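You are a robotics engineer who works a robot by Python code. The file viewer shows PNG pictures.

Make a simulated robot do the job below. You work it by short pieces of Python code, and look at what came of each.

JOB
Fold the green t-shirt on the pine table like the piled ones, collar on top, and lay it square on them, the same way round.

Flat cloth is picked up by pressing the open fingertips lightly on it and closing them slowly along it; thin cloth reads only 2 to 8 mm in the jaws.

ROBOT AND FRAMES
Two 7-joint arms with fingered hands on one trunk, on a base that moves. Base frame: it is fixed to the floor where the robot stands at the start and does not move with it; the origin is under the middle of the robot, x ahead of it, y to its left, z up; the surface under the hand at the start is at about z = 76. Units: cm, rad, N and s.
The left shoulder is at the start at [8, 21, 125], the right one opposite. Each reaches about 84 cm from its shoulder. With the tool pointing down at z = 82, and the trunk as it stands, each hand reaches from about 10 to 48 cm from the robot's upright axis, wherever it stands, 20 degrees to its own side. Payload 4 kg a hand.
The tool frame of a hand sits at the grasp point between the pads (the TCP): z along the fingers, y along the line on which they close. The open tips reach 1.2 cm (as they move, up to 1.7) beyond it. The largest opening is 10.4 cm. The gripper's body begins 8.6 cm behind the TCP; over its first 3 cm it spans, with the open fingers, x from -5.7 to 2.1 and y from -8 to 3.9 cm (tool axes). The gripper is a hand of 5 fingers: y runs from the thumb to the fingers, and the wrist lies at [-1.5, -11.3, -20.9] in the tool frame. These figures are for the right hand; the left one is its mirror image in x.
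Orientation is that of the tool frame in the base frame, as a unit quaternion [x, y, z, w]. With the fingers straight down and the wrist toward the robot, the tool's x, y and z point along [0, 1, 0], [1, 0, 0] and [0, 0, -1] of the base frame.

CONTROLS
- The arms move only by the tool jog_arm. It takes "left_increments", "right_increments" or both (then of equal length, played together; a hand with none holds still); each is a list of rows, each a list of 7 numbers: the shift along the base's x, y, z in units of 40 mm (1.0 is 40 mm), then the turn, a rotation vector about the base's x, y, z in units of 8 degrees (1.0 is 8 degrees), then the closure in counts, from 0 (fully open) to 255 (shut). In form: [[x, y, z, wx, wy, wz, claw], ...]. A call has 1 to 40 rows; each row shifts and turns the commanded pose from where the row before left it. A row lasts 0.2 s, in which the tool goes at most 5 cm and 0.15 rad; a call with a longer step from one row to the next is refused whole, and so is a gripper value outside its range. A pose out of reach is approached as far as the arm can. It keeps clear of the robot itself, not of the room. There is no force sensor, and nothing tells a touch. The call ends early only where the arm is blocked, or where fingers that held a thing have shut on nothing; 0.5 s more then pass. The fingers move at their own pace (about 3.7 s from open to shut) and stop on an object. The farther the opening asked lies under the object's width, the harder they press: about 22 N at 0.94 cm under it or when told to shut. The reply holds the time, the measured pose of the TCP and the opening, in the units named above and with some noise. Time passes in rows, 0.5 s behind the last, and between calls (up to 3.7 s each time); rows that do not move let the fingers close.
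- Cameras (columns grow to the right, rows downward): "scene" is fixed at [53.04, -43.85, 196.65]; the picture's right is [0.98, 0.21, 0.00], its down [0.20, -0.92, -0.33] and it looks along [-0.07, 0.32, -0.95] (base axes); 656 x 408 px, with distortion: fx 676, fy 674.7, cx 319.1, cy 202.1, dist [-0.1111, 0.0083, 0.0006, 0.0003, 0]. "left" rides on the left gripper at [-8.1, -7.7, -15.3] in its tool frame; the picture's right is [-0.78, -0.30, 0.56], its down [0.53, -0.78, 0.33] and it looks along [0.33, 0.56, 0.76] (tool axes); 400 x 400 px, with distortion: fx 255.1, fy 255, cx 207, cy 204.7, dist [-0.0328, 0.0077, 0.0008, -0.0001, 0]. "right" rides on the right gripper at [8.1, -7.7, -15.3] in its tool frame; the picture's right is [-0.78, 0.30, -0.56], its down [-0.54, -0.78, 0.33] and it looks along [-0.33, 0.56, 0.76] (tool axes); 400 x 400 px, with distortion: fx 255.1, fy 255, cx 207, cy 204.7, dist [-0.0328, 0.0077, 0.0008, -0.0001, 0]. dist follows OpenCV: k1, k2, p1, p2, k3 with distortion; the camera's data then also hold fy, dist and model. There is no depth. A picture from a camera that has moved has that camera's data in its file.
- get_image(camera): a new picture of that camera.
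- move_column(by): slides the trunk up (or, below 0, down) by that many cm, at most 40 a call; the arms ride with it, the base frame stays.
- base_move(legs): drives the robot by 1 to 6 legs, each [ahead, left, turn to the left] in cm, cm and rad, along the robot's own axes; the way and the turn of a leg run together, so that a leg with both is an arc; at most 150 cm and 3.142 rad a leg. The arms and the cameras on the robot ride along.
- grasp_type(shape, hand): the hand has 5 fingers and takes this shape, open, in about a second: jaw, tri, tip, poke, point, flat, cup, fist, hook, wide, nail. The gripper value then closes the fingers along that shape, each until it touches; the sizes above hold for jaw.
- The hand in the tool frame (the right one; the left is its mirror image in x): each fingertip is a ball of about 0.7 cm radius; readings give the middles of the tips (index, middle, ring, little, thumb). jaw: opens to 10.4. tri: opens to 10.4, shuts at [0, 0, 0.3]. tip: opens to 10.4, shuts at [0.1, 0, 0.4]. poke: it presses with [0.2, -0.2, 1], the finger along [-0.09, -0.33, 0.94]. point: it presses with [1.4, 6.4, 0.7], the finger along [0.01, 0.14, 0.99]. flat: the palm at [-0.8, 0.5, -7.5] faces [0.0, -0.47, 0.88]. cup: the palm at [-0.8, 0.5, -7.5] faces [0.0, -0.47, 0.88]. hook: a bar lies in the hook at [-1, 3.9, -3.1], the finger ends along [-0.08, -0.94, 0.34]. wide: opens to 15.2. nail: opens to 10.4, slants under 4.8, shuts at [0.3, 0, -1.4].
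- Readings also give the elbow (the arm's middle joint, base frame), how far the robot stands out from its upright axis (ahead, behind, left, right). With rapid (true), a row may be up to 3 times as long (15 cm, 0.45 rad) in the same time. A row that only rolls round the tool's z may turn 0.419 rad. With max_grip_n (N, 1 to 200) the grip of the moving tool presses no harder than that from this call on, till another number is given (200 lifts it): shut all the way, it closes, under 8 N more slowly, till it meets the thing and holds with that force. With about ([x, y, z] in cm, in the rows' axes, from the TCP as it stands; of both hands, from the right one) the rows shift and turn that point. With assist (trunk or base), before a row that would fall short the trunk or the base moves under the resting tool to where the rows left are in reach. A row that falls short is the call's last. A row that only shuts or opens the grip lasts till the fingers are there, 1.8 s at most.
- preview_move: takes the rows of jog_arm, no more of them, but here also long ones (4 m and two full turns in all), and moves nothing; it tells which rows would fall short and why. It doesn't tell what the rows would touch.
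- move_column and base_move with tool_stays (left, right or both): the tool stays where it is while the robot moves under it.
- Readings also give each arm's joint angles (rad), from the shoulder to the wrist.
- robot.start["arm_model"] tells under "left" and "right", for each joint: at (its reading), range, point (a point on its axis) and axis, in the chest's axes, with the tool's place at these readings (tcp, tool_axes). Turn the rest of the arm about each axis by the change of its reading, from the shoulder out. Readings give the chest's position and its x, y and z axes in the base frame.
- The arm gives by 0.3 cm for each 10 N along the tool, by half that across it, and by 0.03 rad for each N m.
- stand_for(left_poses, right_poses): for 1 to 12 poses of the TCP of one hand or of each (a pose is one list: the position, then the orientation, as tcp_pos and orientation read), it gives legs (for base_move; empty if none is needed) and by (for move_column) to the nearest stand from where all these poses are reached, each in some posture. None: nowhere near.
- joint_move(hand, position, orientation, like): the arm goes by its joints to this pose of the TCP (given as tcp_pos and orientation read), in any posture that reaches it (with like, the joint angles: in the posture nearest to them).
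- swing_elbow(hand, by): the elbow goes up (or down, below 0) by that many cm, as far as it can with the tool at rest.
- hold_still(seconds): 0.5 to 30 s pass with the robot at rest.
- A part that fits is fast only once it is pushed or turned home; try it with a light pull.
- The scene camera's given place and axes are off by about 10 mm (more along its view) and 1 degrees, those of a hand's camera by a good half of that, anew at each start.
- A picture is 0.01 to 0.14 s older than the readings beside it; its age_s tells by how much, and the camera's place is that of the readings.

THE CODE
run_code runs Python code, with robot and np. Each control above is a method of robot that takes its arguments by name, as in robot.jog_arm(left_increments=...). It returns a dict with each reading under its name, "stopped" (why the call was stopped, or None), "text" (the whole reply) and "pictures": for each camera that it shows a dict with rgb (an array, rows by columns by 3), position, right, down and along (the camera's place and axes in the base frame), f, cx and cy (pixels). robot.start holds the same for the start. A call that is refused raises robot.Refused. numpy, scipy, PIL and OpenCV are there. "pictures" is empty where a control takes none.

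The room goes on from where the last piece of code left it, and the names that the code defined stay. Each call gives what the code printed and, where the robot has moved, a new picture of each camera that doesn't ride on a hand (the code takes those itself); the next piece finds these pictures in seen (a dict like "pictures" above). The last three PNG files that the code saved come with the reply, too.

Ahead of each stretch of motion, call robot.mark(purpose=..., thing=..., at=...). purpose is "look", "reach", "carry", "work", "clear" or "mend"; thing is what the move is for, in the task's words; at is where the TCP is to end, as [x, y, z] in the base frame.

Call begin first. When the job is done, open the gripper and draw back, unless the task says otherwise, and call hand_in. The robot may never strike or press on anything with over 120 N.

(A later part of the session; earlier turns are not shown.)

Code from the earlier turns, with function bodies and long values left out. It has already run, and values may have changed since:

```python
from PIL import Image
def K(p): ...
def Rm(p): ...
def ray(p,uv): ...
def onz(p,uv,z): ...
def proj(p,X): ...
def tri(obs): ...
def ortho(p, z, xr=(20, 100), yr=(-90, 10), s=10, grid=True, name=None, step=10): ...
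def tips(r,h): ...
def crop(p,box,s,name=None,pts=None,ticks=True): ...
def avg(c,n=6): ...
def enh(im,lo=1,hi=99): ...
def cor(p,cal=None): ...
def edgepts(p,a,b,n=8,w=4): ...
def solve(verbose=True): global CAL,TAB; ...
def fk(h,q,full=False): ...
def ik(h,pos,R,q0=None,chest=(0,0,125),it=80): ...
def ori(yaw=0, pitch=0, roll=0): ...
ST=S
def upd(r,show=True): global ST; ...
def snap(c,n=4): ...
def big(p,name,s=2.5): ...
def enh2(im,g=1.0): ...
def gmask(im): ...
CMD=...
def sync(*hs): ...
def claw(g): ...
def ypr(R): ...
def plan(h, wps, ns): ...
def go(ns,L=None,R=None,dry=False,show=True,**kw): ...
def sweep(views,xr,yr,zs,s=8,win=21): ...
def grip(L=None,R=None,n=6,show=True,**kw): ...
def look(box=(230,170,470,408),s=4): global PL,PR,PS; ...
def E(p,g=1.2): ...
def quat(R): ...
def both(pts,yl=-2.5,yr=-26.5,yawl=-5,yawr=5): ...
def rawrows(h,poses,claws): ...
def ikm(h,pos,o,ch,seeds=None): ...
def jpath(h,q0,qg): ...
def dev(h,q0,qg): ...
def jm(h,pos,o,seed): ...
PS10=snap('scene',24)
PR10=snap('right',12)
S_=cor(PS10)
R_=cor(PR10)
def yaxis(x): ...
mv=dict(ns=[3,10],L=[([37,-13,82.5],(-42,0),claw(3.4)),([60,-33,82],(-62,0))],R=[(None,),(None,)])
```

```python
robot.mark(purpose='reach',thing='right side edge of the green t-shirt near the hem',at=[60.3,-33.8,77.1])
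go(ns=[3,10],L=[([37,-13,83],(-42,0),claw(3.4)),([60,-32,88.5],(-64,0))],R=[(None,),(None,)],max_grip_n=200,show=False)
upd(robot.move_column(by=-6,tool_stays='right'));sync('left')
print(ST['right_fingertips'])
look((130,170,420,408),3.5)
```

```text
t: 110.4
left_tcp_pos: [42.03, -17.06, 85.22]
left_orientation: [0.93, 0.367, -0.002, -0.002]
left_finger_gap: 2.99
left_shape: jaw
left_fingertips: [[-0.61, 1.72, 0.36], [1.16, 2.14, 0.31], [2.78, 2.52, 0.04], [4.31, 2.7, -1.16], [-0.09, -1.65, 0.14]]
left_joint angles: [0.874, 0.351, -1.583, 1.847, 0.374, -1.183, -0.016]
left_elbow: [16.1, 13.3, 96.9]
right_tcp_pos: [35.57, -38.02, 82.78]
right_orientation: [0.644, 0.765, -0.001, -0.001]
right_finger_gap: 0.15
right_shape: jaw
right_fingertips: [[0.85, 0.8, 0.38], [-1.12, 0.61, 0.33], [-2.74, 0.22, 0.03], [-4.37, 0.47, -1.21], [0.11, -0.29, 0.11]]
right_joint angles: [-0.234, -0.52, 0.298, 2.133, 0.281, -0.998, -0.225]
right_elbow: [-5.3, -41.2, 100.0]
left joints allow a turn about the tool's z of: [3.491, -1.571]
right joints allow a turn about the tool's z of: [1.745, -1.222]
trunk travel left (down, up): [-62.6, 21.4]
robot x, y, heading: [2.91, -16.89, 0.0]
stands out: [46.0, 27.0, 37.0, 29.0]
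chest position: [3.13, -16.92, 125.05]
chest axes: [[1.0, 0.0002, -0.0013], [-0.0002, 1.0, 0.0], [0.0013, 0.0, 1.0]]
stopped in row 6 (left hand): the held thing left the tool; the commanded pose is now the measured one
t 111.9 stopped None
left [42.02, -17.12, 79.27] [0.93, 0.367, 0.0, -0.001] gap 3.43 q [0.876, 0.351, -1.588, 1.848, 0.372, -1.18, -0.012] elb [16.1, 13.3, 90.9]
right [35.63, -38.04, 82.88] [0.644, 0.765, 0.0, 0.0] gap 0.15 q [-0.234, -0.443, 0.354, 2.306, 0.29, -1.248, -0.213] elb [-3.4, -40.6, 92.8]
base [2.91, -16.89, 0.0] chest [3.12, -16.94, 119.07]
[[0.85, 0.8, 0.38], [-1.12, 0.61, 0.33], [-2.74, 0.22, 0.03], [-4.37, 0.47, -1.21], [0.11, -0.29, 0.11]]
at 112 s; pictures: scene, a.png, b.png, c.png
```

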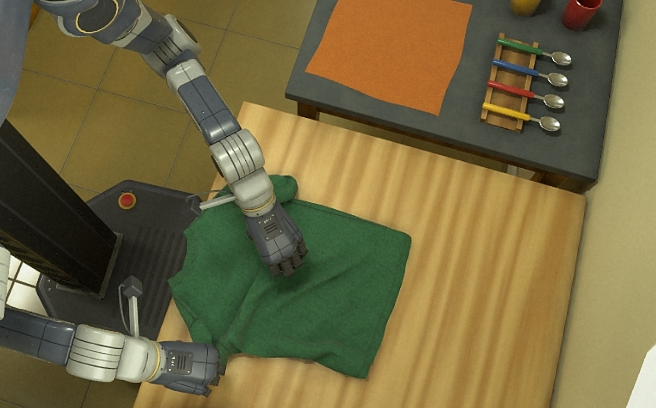

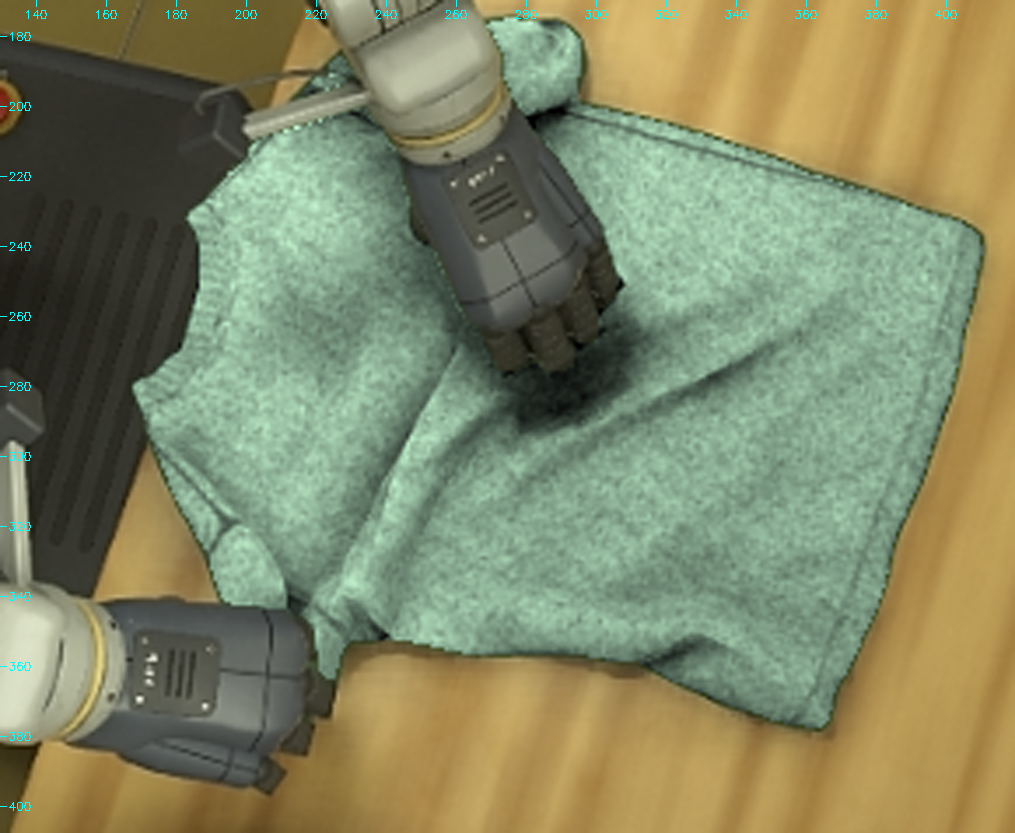

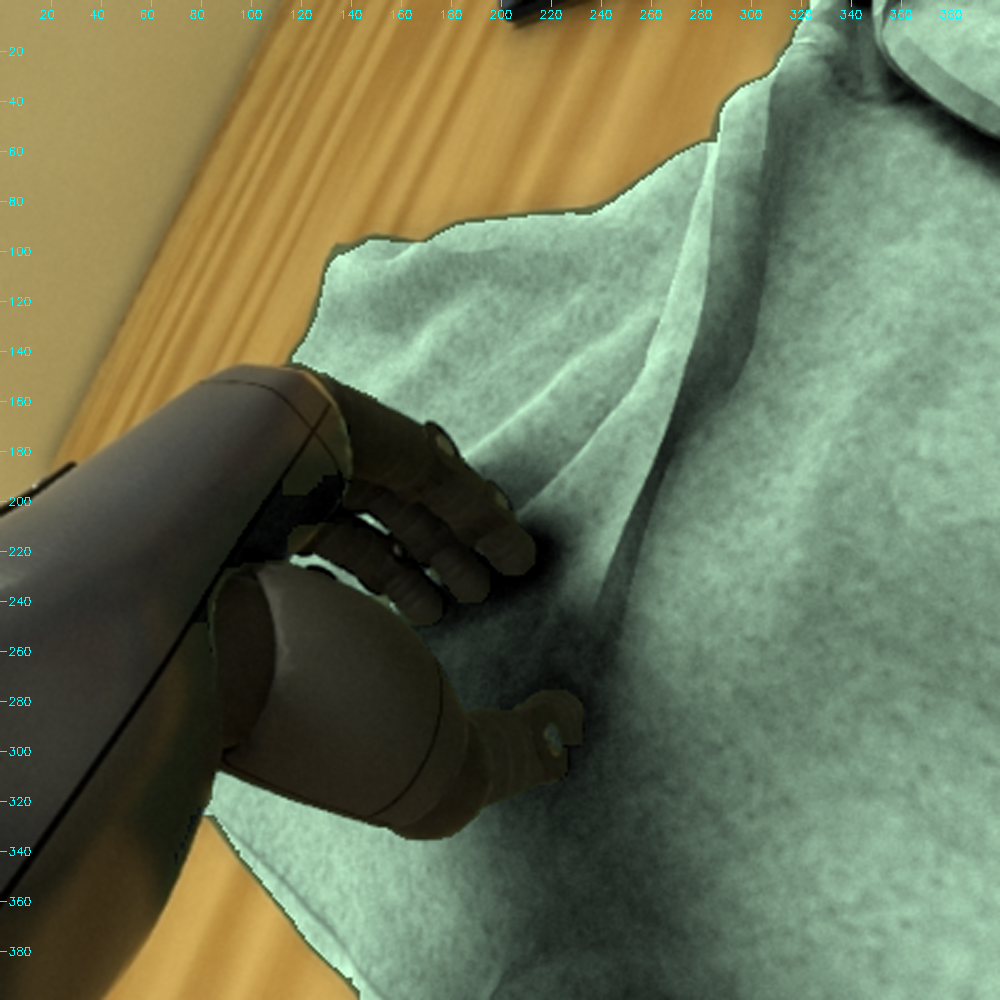

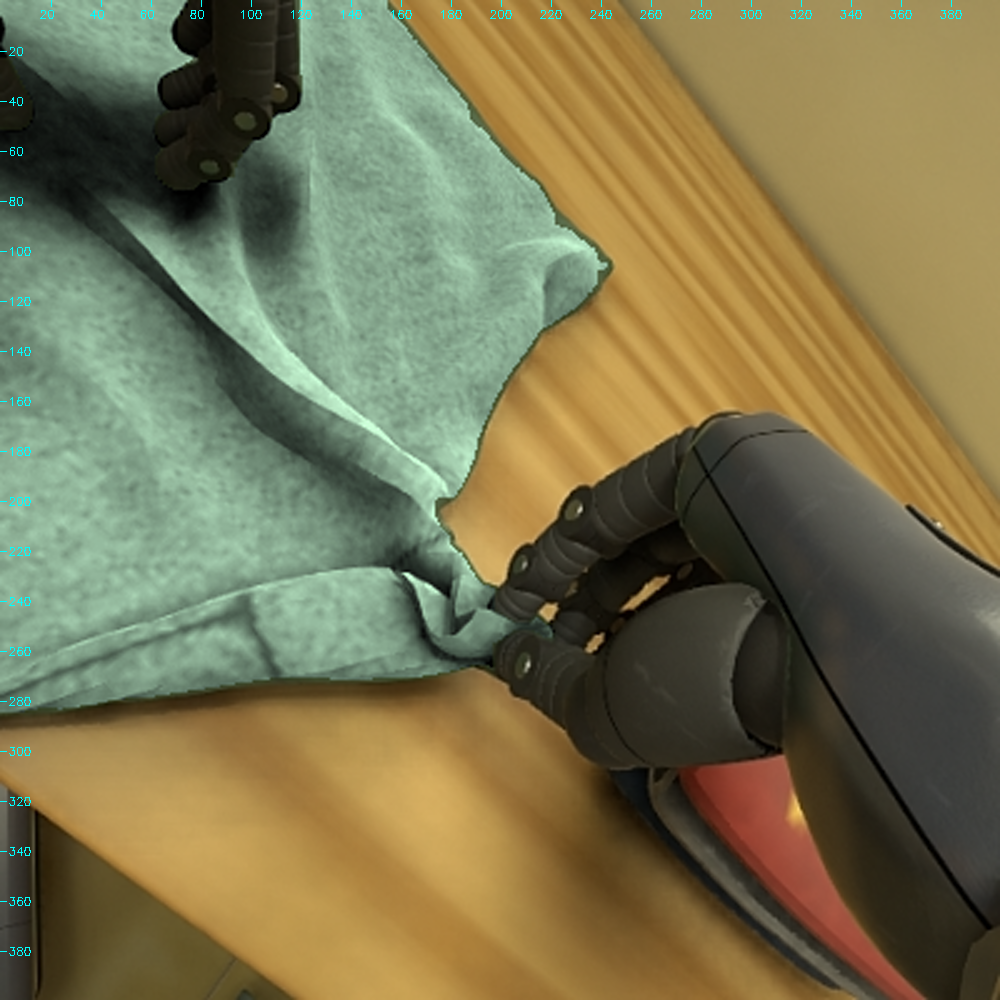

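```python
CMD['left']['c']=claw(3.4)
r=go(ns=[3,7],L=[([46,-20.5,82.5],(-50,0)),([60,-32.8,82],(-66,0))])
pl=snap('left',10);crop(E(pl),(0,0,400,400),2.5,'a.png')
ortho(E(cor(pl)),76.8,(50,70),(-42,-22),40,name='b.png',step=2)
```

```text
t 115.2 stopped None
left [60.05, -32.64, 81.95] [0.978, 0.207, -0.001, -0.003] gap 3.43 q [-0.206, 1.059, -0.986, 0.709, 1.093, -0.923, -0.473] elb [36.4, 0.5, 103.5]
right [35.6, -38.09, 82.78] [0.644, 0.765, -0.001, -0.001] gap 0.15 q [-0.234, -0.449, 0.353, 2.306, 0.291, -1.244, -0.213] elb [-3.5, -40.6, 92.9]
base [2.9, -16.89, 0.0] chest [3.2, -17.0, 119.08]
left err [ 0.05  0.16 -0.05] ypr [-66.1  -0.4  -0. ]
at 115 s; pictures: scene, a.png, b.png
```

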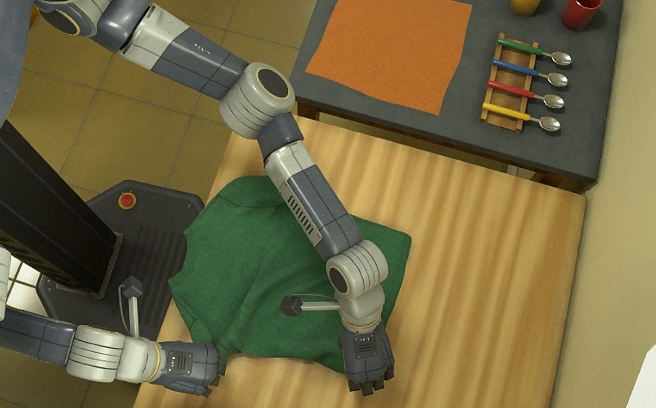

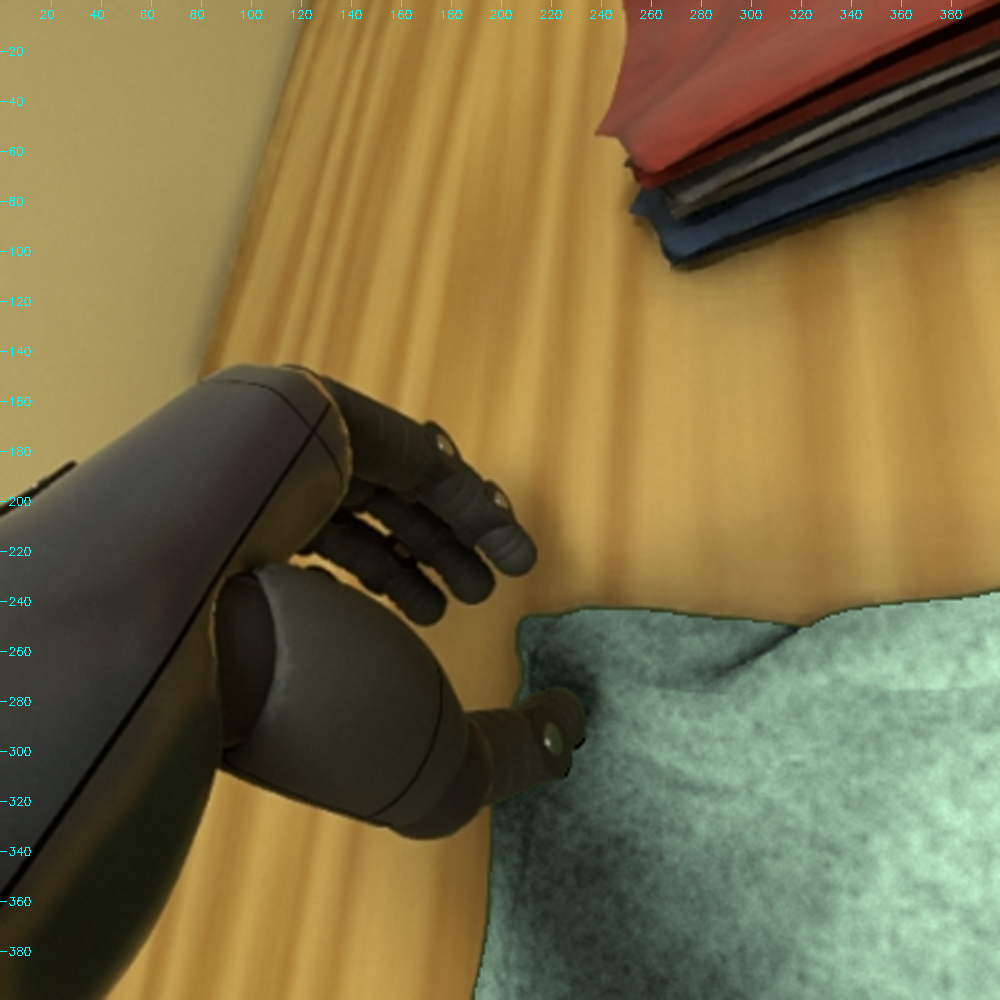

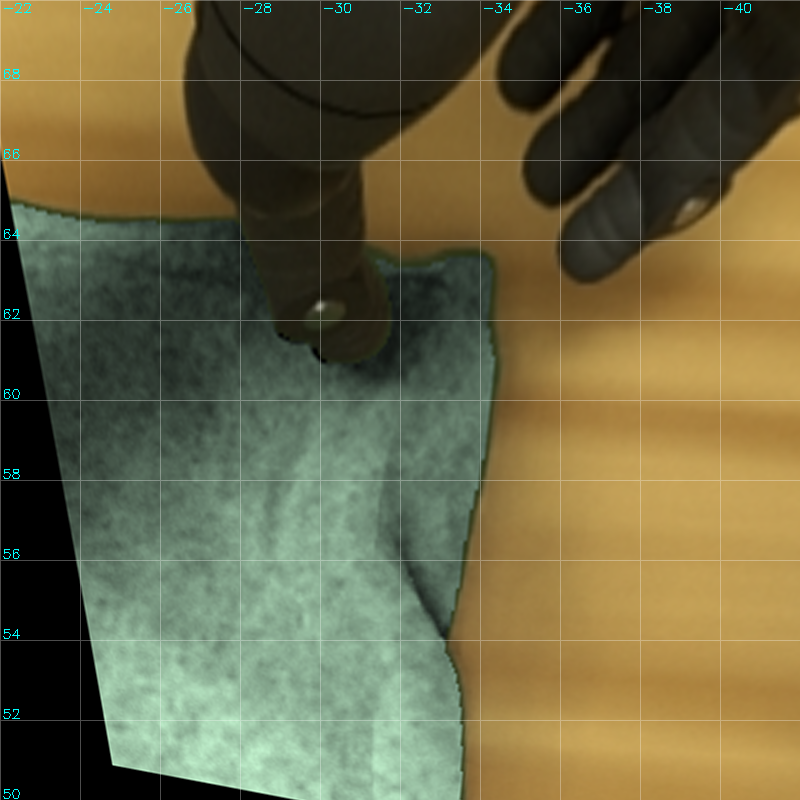

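```python
r=go(ns=[4],L=[([60.2,-33.2,77.1],(-72,0),claw(2.7))])
if not r['stopped']:
    p=snap('left');a=crop(E(p),(100,120,400,400),3)
    grip(L=255,n=1)
    p=snap('left');b=crop(E(p),(100,120,400,400),3);Image.fromarray(np.hstack([a,b])).save('a.png');print(ST['left_fingertips'])
```

```text
t 116.6 stopped None
left [60.21, -33.22, 77.43] [0.988, 0.155, 0.0, -0.002] gap 2.75 q [-0.318, 1.059, -0.901, 0.445, 1.23, -0.857, -0.803] elb [35.7, -2.4, 103.3]
right [35.57, -38.12, 82.78] [0.644, 0.765, -0.001, -0.001] gap 0.15 q [-0.234, -0.447, 0.353, 2.304, 0.29, -1.244, -0.213] elb [-3.5, -40.6, 92.9]
base [2.9, -16.89, 0.0] chest [3.11, -17.03, 119.09]
left err [ 0.01 -0.02  0.33] ypr [-72.2  -0.2   0. ]
t 118.8 stopped None
left [60.3, -33.01, 77.47] [0.988, 0.156, 0.0, -0.003] gap 0.0 q [-0.316, 1.061, -0.901, 0.445, 1.229, -0.86, -0.803] elb [35.8, -2.4, 103.4]
right [35.58, -38.06, 82.8] [0.644, 0.765, -0.001, -0.001] gap 0.15 q [-0.234, -0.447, 0.353, 2.304, 0.29, -1.244, -0.213] elb [-3.4, -40.6, 92.8]
base [2.91, -16.89, 0.0] chest [3.11, -16.95, 119.08]
[[-0.53, -0.01, 0.47], [1.11, 0.04, 0.24], [2.8, -0.08, 0.07], [4.27, 0.1, -1.2], [-0.02, -1.19, 0.3]]
at 119 s; pictures: scene, a.png
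```

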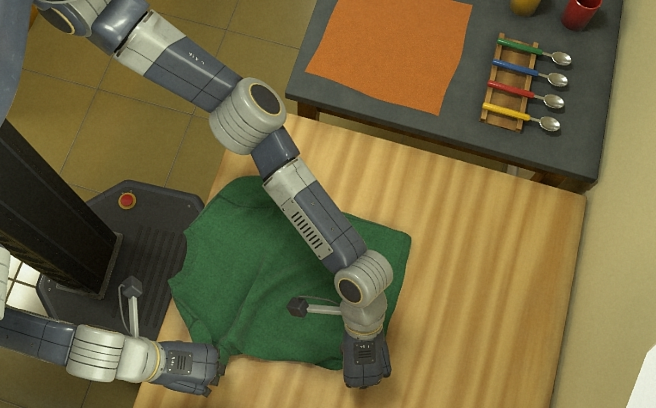

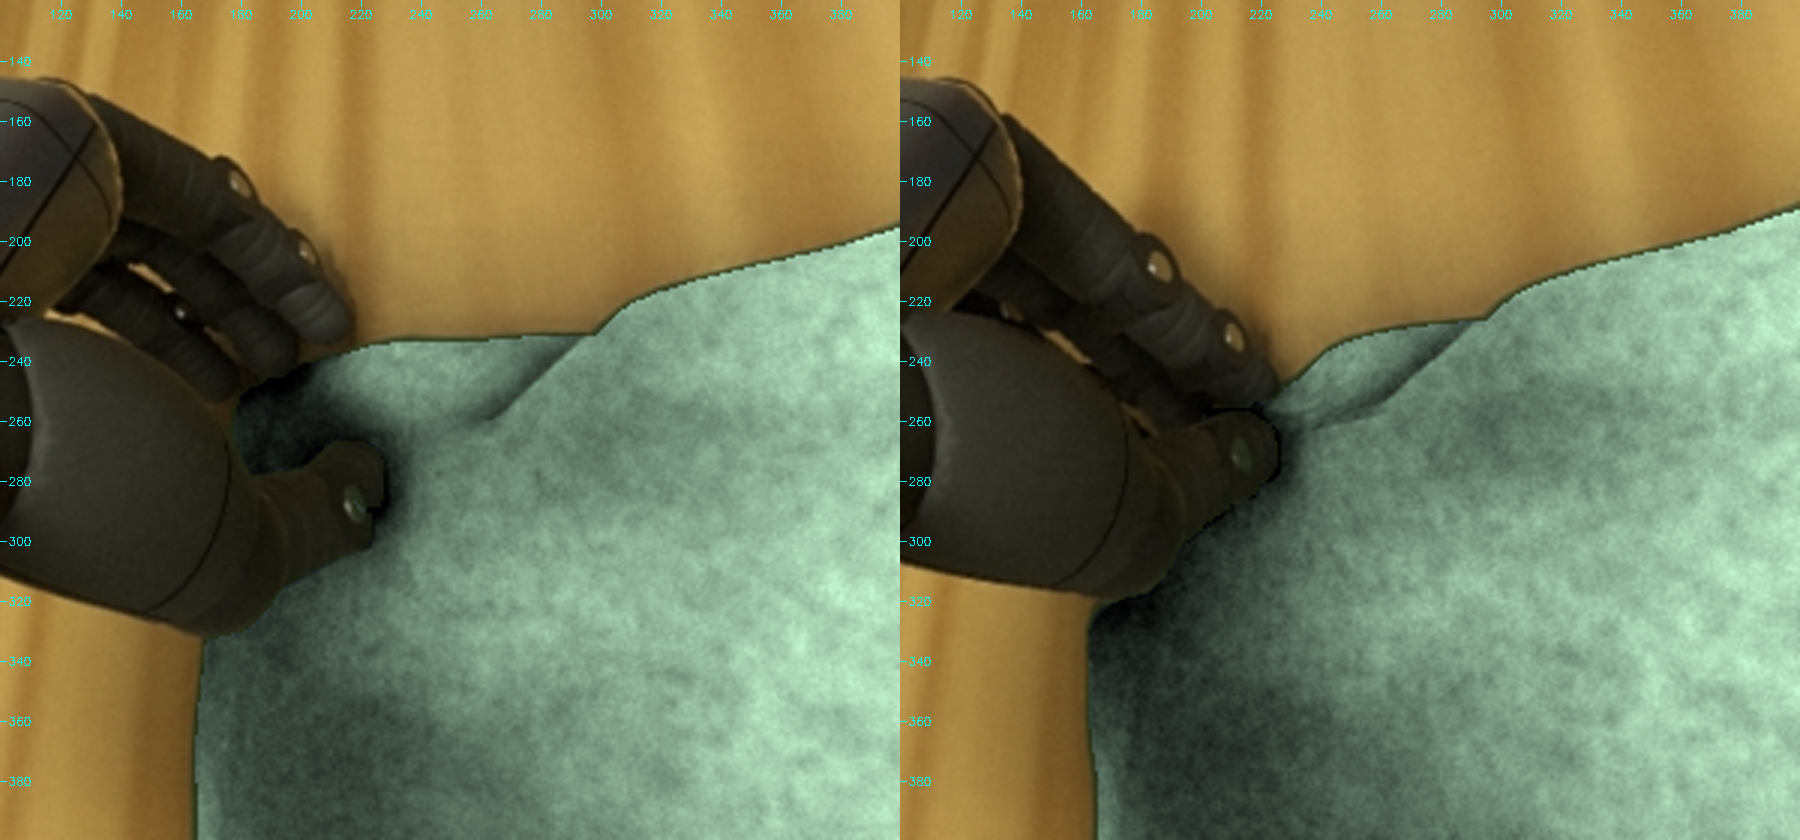

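```python
mv=dict(ns=[4,4,4],L=[([60.4,-31.8,80.3],(-72,6)),([60.5,-29,80.8],(-72,14)),([60.6,-26.8,79.2],(-72,22))],R=[([35.5,-33.5,86],(22,0)),([35.5,-26,85.3],(40,0)),([35.6,-21,80.8],(55,0))])
r=go(**mv,dry=True)
if 'every row' in r['text']:
    robot.mark(purpose='work',thing='green t-shirt: fold the right side in',at=[35.6,-21,80.8])
    go(**mv)
    look((130,170,420,408),3.5)
```

```text
left rows 12 max step 1.08 cm 2.47 deg
right rows 12 max step 2.1 cm 4.8 deg
every row is in reach
left fingertips at the last pose, as now bent (base frame): [[60.1, -27.1, 78.9], [61.6, -26.3, 78.9], [63.3, -25.8, 79.2], [64.6, -25.0, 80.3], [60.3, -25.8, 78.5]]
right fingertips at the last pose, as now bent (base frame): [[35.4, -19.9, 80.4], [36.9, -21.2, 80.5], [37.9, -22.3, 80.8], [39.4, -23.0, 82.0], [35.3, -21.2, 80.7]]
t 122.7 stopped None
left [60.58, -26.62, 79.18] [0.97, 0.152, 0.028, 0.187] gap 0.0 q [0.063, 0.761, -0.796, 0.848, 1.445, -0.822, -1.187] elb [30.5, 6.7, 96.3]
right [35.59, -20.97, 80.81] [0.301, 0.954, 0.001, -0.001] gap 0.13 q [-0.51, -0.18, 0.15, 2.091, 0.379, -1.363, -0.564] elb [4.4, -41.2, 89.8]
base [2.9, -16.89, 0.0] chest [3.22, -16.94, 118.99]
left err [-0.02  0.18 -0.02] ypr [-72.2  21.8  -0.2]
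right err [-0.01  0.03  0.01] ypr [55.   0.1  0.1]
at 123 s; pictures: scene, a.png, b.png, c.png
```

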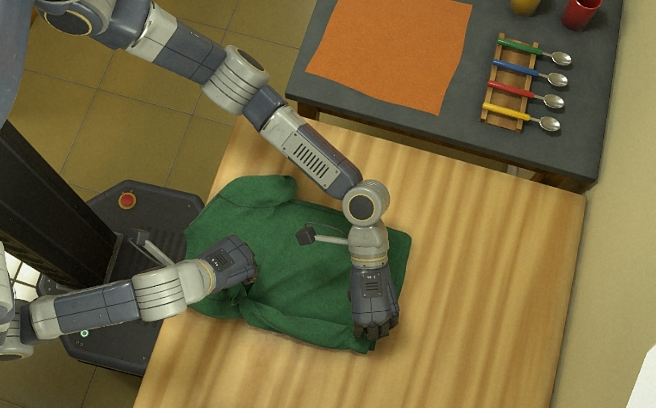

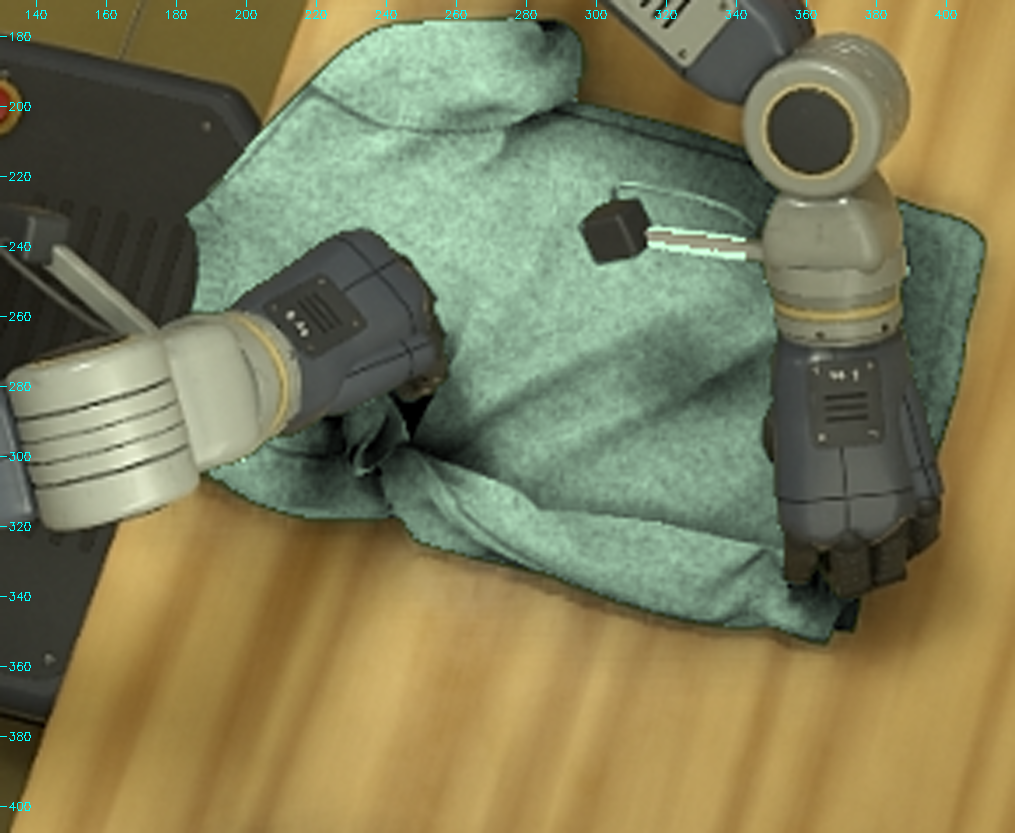

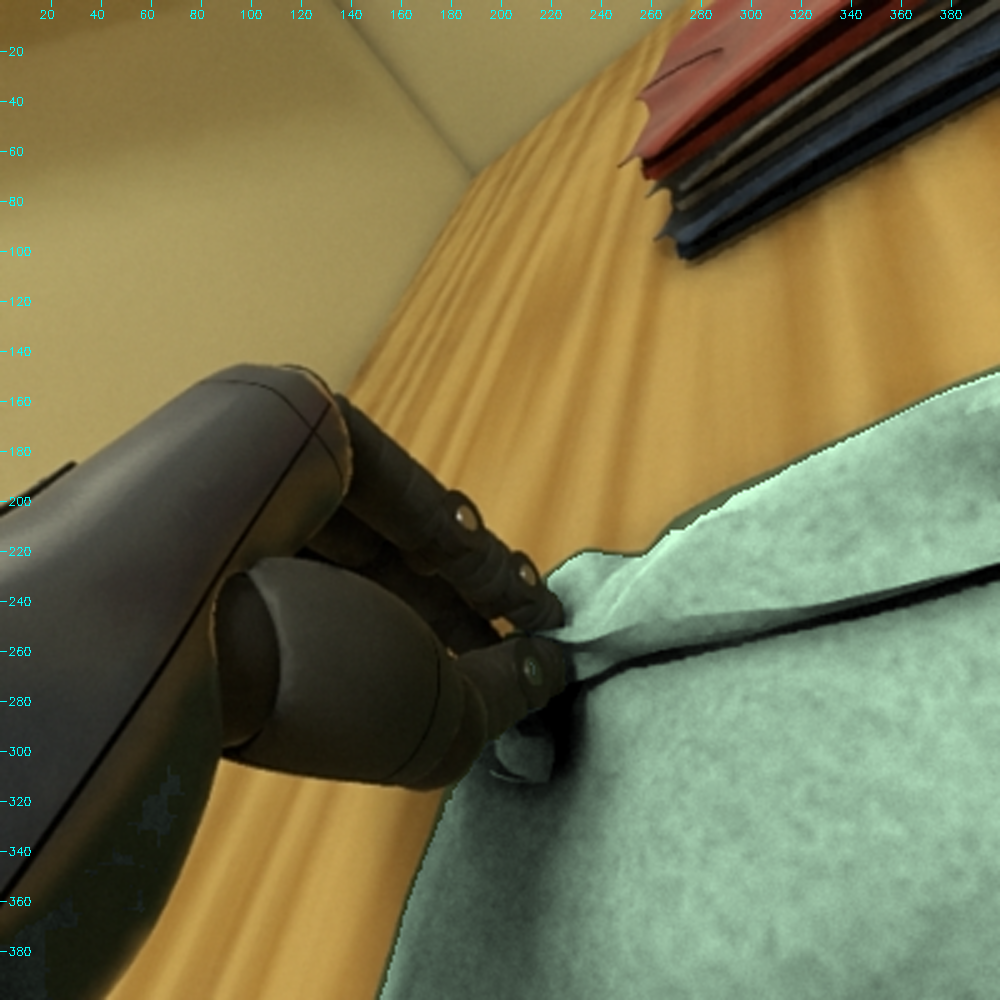

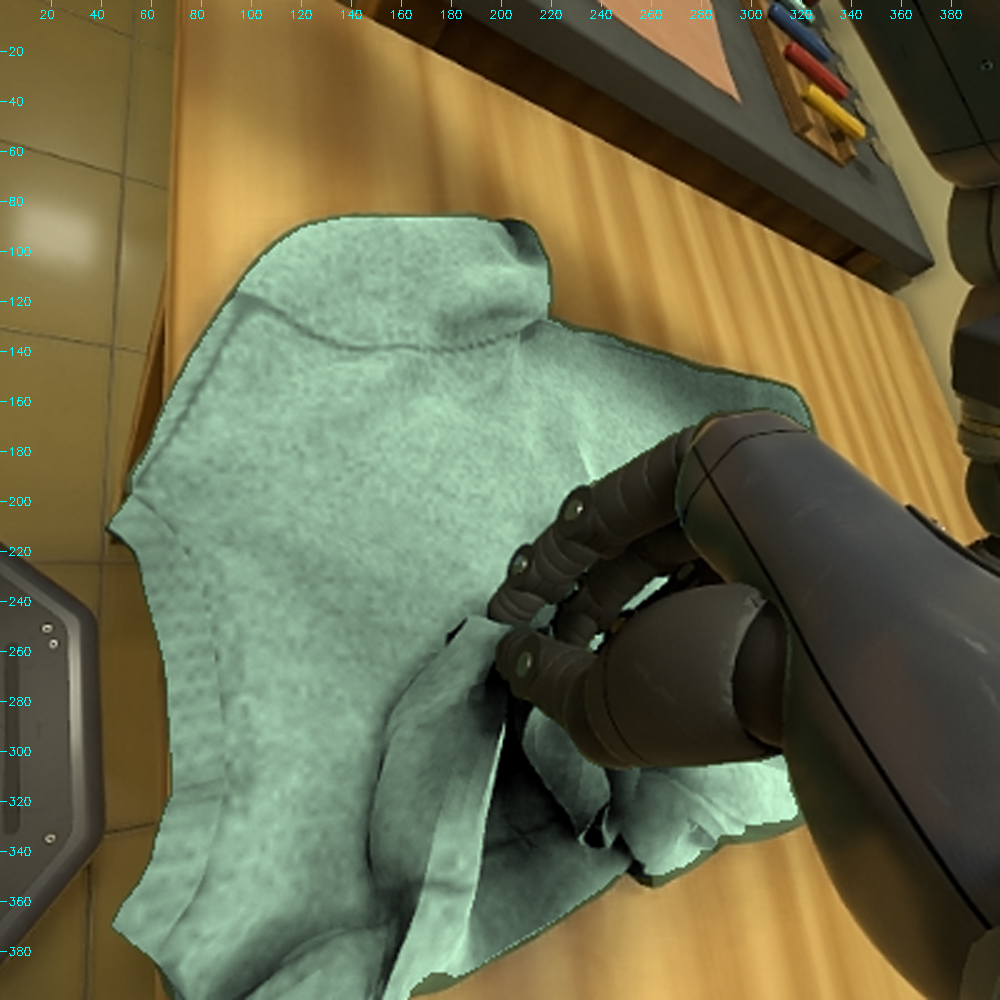

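```python
PS=snap('scene',20)
a=ortho(E(cor(PS)),77,(22,70),(-38,2),22,step=2,name='a.png')
ortho(E(cor(PR)),77,(22,50),(-36,-8),32,step=2,name='b.png')
```

```text
at 123 s; pictures: a.png, b.png
```

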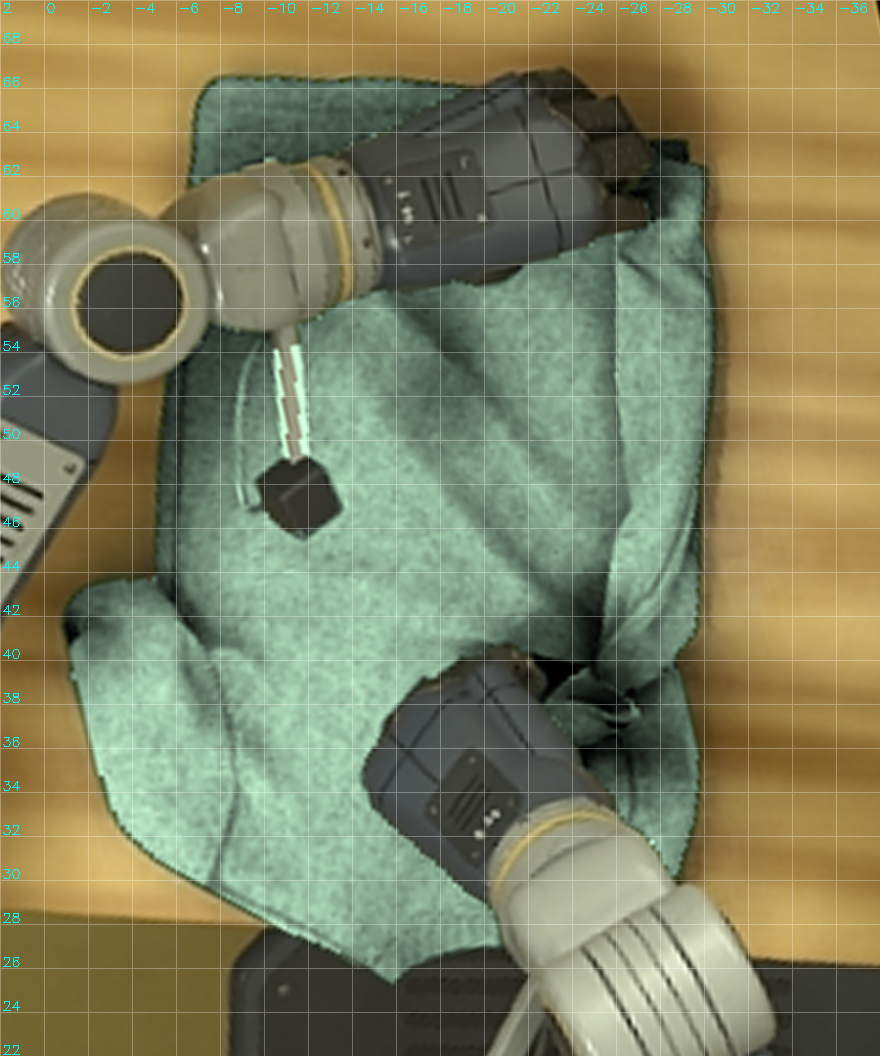

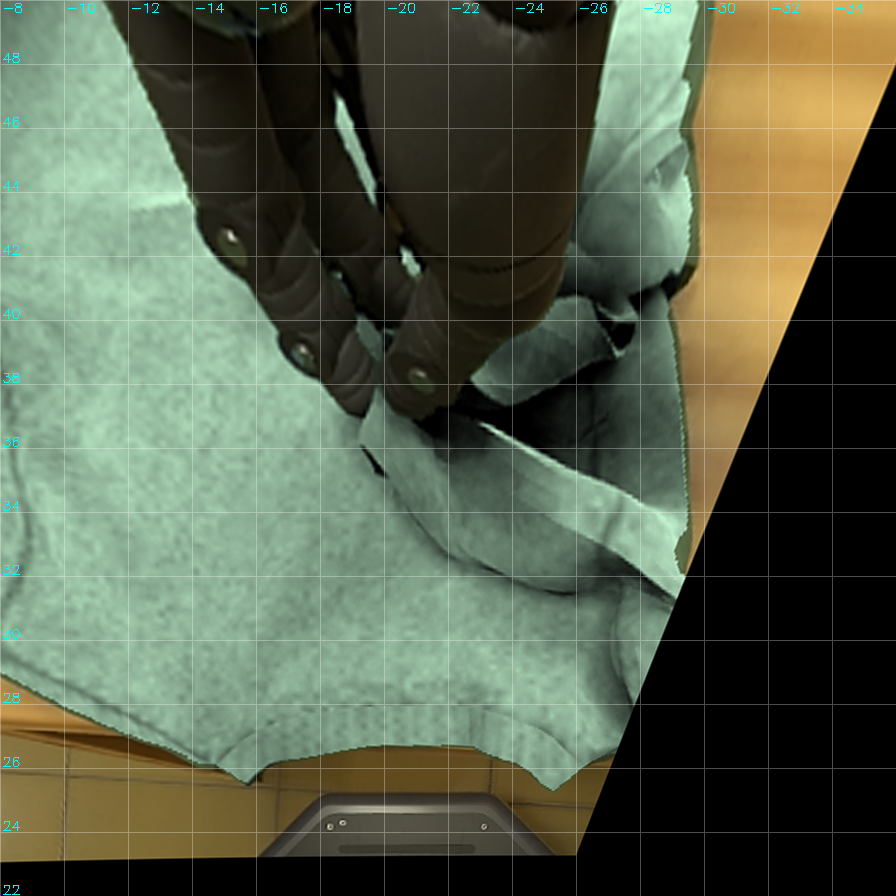

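```python
r=go(ns=[4],L=[([60.7,-25.3,78.4],(-72,22))],R=[([35.7,-18.9,78.7],(62,0))],show=False)
if not r['stopped']:
    robot.mark(purpose='clear',thing='right side of the green t-shirt',at=[36,-12,84])
    r=grip(L=claw(2.0),R=claw(2.6),n=1,show=False)
if not r['stopped']:
    r=go(ns=[5,4],L=[([60.3,-21,78.5],(-72,15)),([60,-13,84],(-70,0),claw(2.7))],R=[([35.9,-14.5,78.8],(68,0)),([36,-8,85],(80,0),claw(4))])
look((130,150,430,390),3.5)
```

```text
t 127.4 stopped None
left [59.96, -12.82, 84.0] [0.985, 0.174, 0.0, -0.001] gap 2.4 q [0.354, 0.908, -0.981, 1.121, 1.155, -1.216, -0.773] elb [31.9, 13.6, 99.8]
right [35.99, -7.92, 85.04] [0.088, 0.996, -0.002, 0.001] gap 4.07 q [-0.651, 0.248, -0.005, 1.84, 0.415, -1.578, -0.628] elb [15.3, -34.6, 89.5]
base [2.9, -16.89, 0.0] chest [3.25, -16.87, 119.1]
left err [-0.04  0.18  0.  ] ypr [-70.   -0.1   0. ]
right err [-0.01  0.08  0.04] ypr [79.9 -0.2 -0.1]
at 127 s; pictures: scene, a.png, b.png, c.png
```

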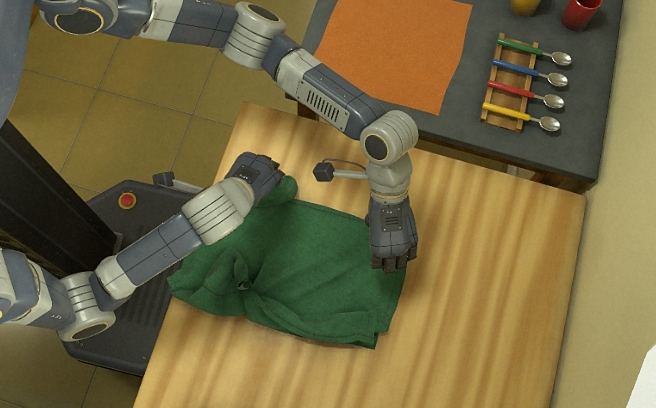

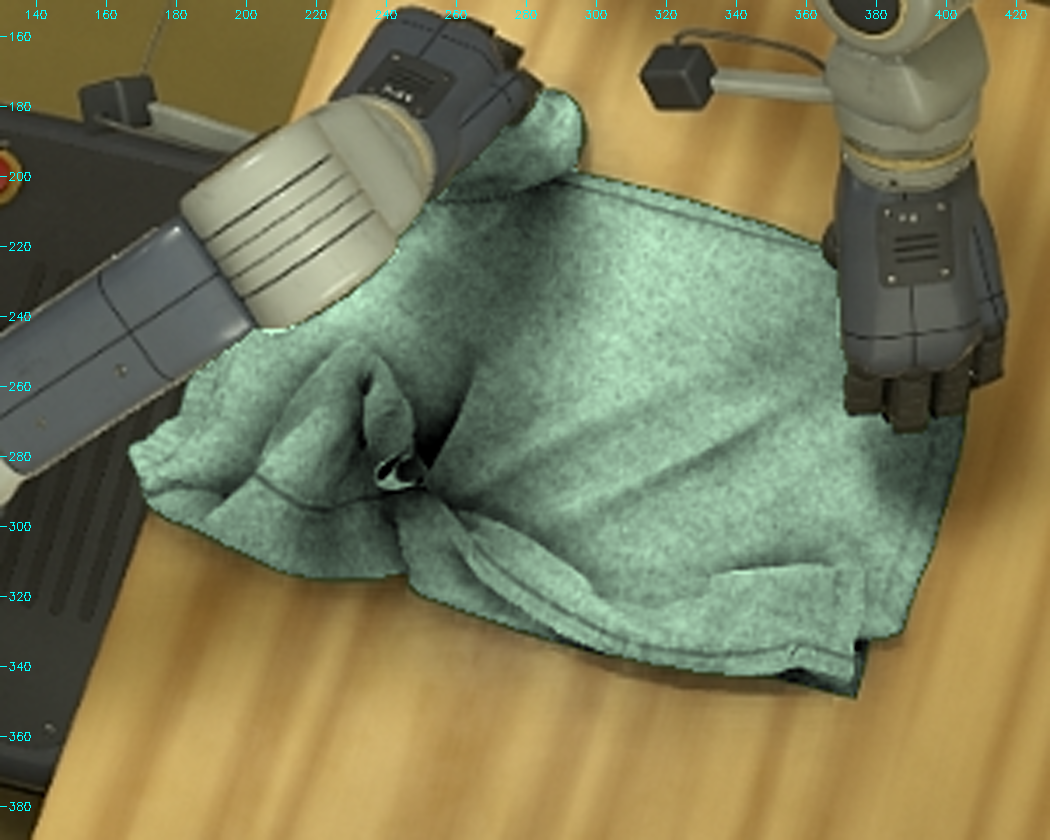

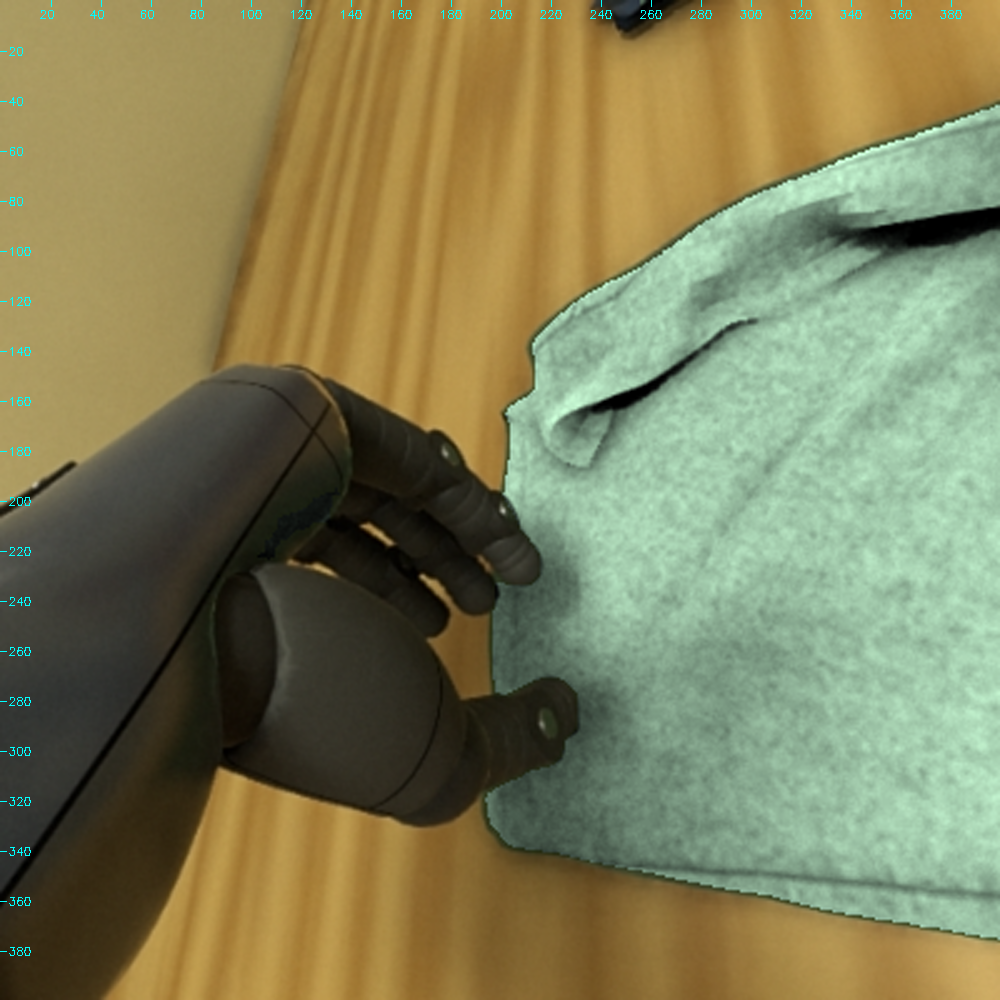

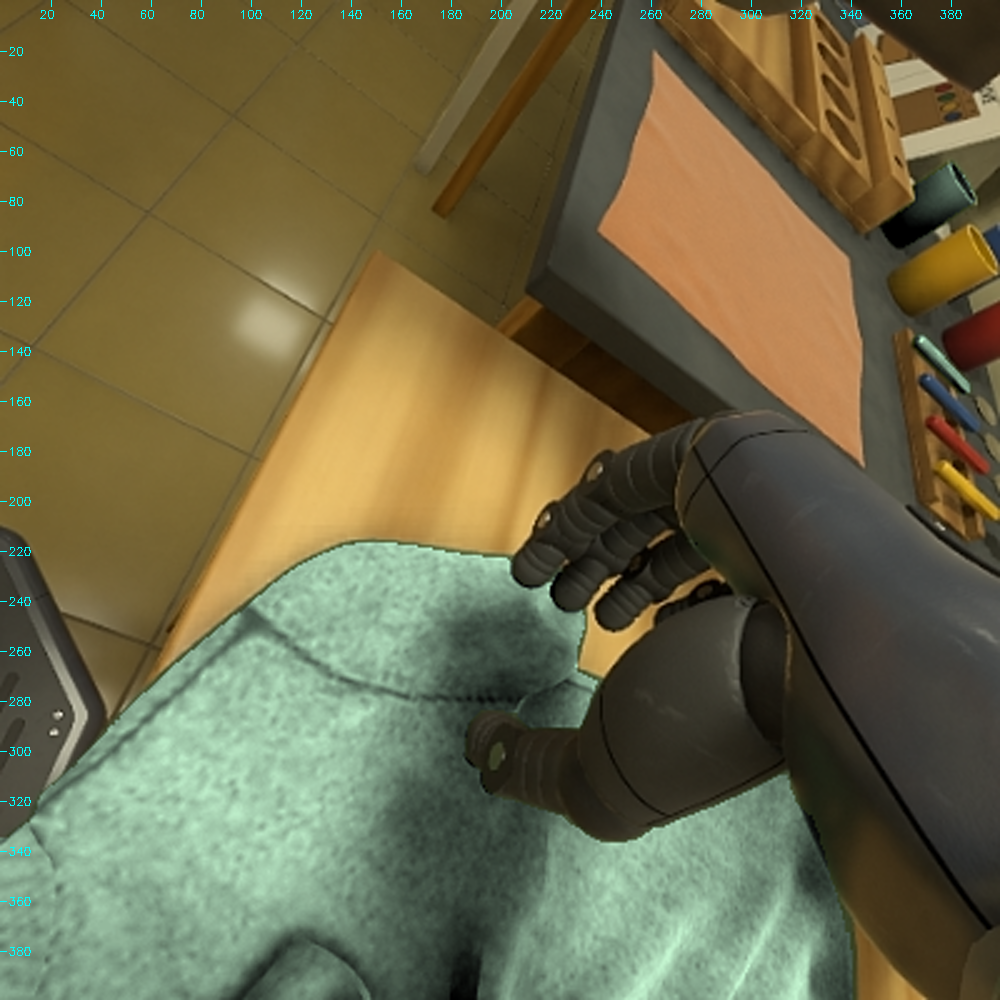

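```python
PS11=snap('scene',20);PL11=snap('left',10);PR11=snap('right',10)
a=ortho(E(cor(PS11)),77,(22,70),(-38,2),22,step=2,name='a.png')
a=ortho(E(cor(PL11)),76.8,(48,70),(-34,-2),28,step=2);b=ortho(E(cor(PR11)),77,(24,46),(-22,6),28,step=2)
Image.fromarray(np.hstack([a,b])).save('b.png')
xr,yr=(28,47),(-12,2)
Z,Q=sweep([cor(p) for p in [PS,PR11,PS11]][:2],xr,yr,np.arange(75.5,81,.15),s=10,win=21)
np.set_printoptions(linewidth=200,precision=1)
ys=np.arange(0,-11,-1.)
print('y   ',ys)
for x in np.arange(45,29,-1.): print(x,np.array([Z[int((xr[1]-x)*10),int((yr[1]-y)*10)] if Q[int((xr[1]-x)*10),int((yr[1]-y)*10)]>.2 else np.nan for y in ys]))
np.set_printoptions(precision=2)
```

```text
y    [  0.  -1.  -2.  -3.  -4.  -5.  -6.  -7.  -8.  -9. -10.]
45.0 [ nan  nan  nan 77.3 77.2 77.5  nan 79.4 78.5 78.7 78.2]
44.0 [ nan  nan  nan 77.3 77.3 77.2 79.7 79.7 80.3 78.7 76. ]
43.0 [ nan  nan  nan 77.5 77.3 79.9 77.6 80.3 80.3 80.3 78.4]
42.0 [ nan  nan  nan 77.8 80.9 79.7 77.8 77.8  nan 76.   nan]
41.0 [ nan 78.1 77.8 77.8  nan 78.7 77.8 76.4 76.3 76.1  nan]
40.0 [ nan 80.6  nan 77.8  nan 78.7 77.8 76.3 76.4 76.6  nan]
39.0 [76.9 76.4 76.4 77.9 75.7 75.8 76.  76.  76.4 80.9 76. ]
38.0 [77.  77.9 78.1 78.2  nan  nan 76.1 76.1 76.3 76.3 76.1]
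37.0 [77.6 77.9  nan 80.8 80.8  nan 79.   nan 76.1 76.1 76.1]
36.0 [78.2 79.   nan  nan 80.6 80.5 78.7 78.8  nan 75.5 80.8]
35.0 [78.5 79.   nan 78.1 78.2  nan  nan  nan  nan 75.5 75.7]
34.0 [ nan  nan  nan  nan  nan  nan 77.6 77.9 80.6  nan 76. ]
33.0 [80.5  nan  nan  nan  nan 76.4  nan  nan 77.3 80.9 80.9]
32.0 [79.7 80.2 80.8  nan  nan  nan  nan  nan 76.3 77.3 80.9]
31.0 [79.7 80.2 80.6 80.9 80.9 80.9 80.9 80.6 75.5 76.  80.3]
30.0 [79.1 79.3 79.3 79.6 80.2 80.2 80.3 80.3 75.5 76.  76.4]
at 127 s; pictures: a.png, b.png
```

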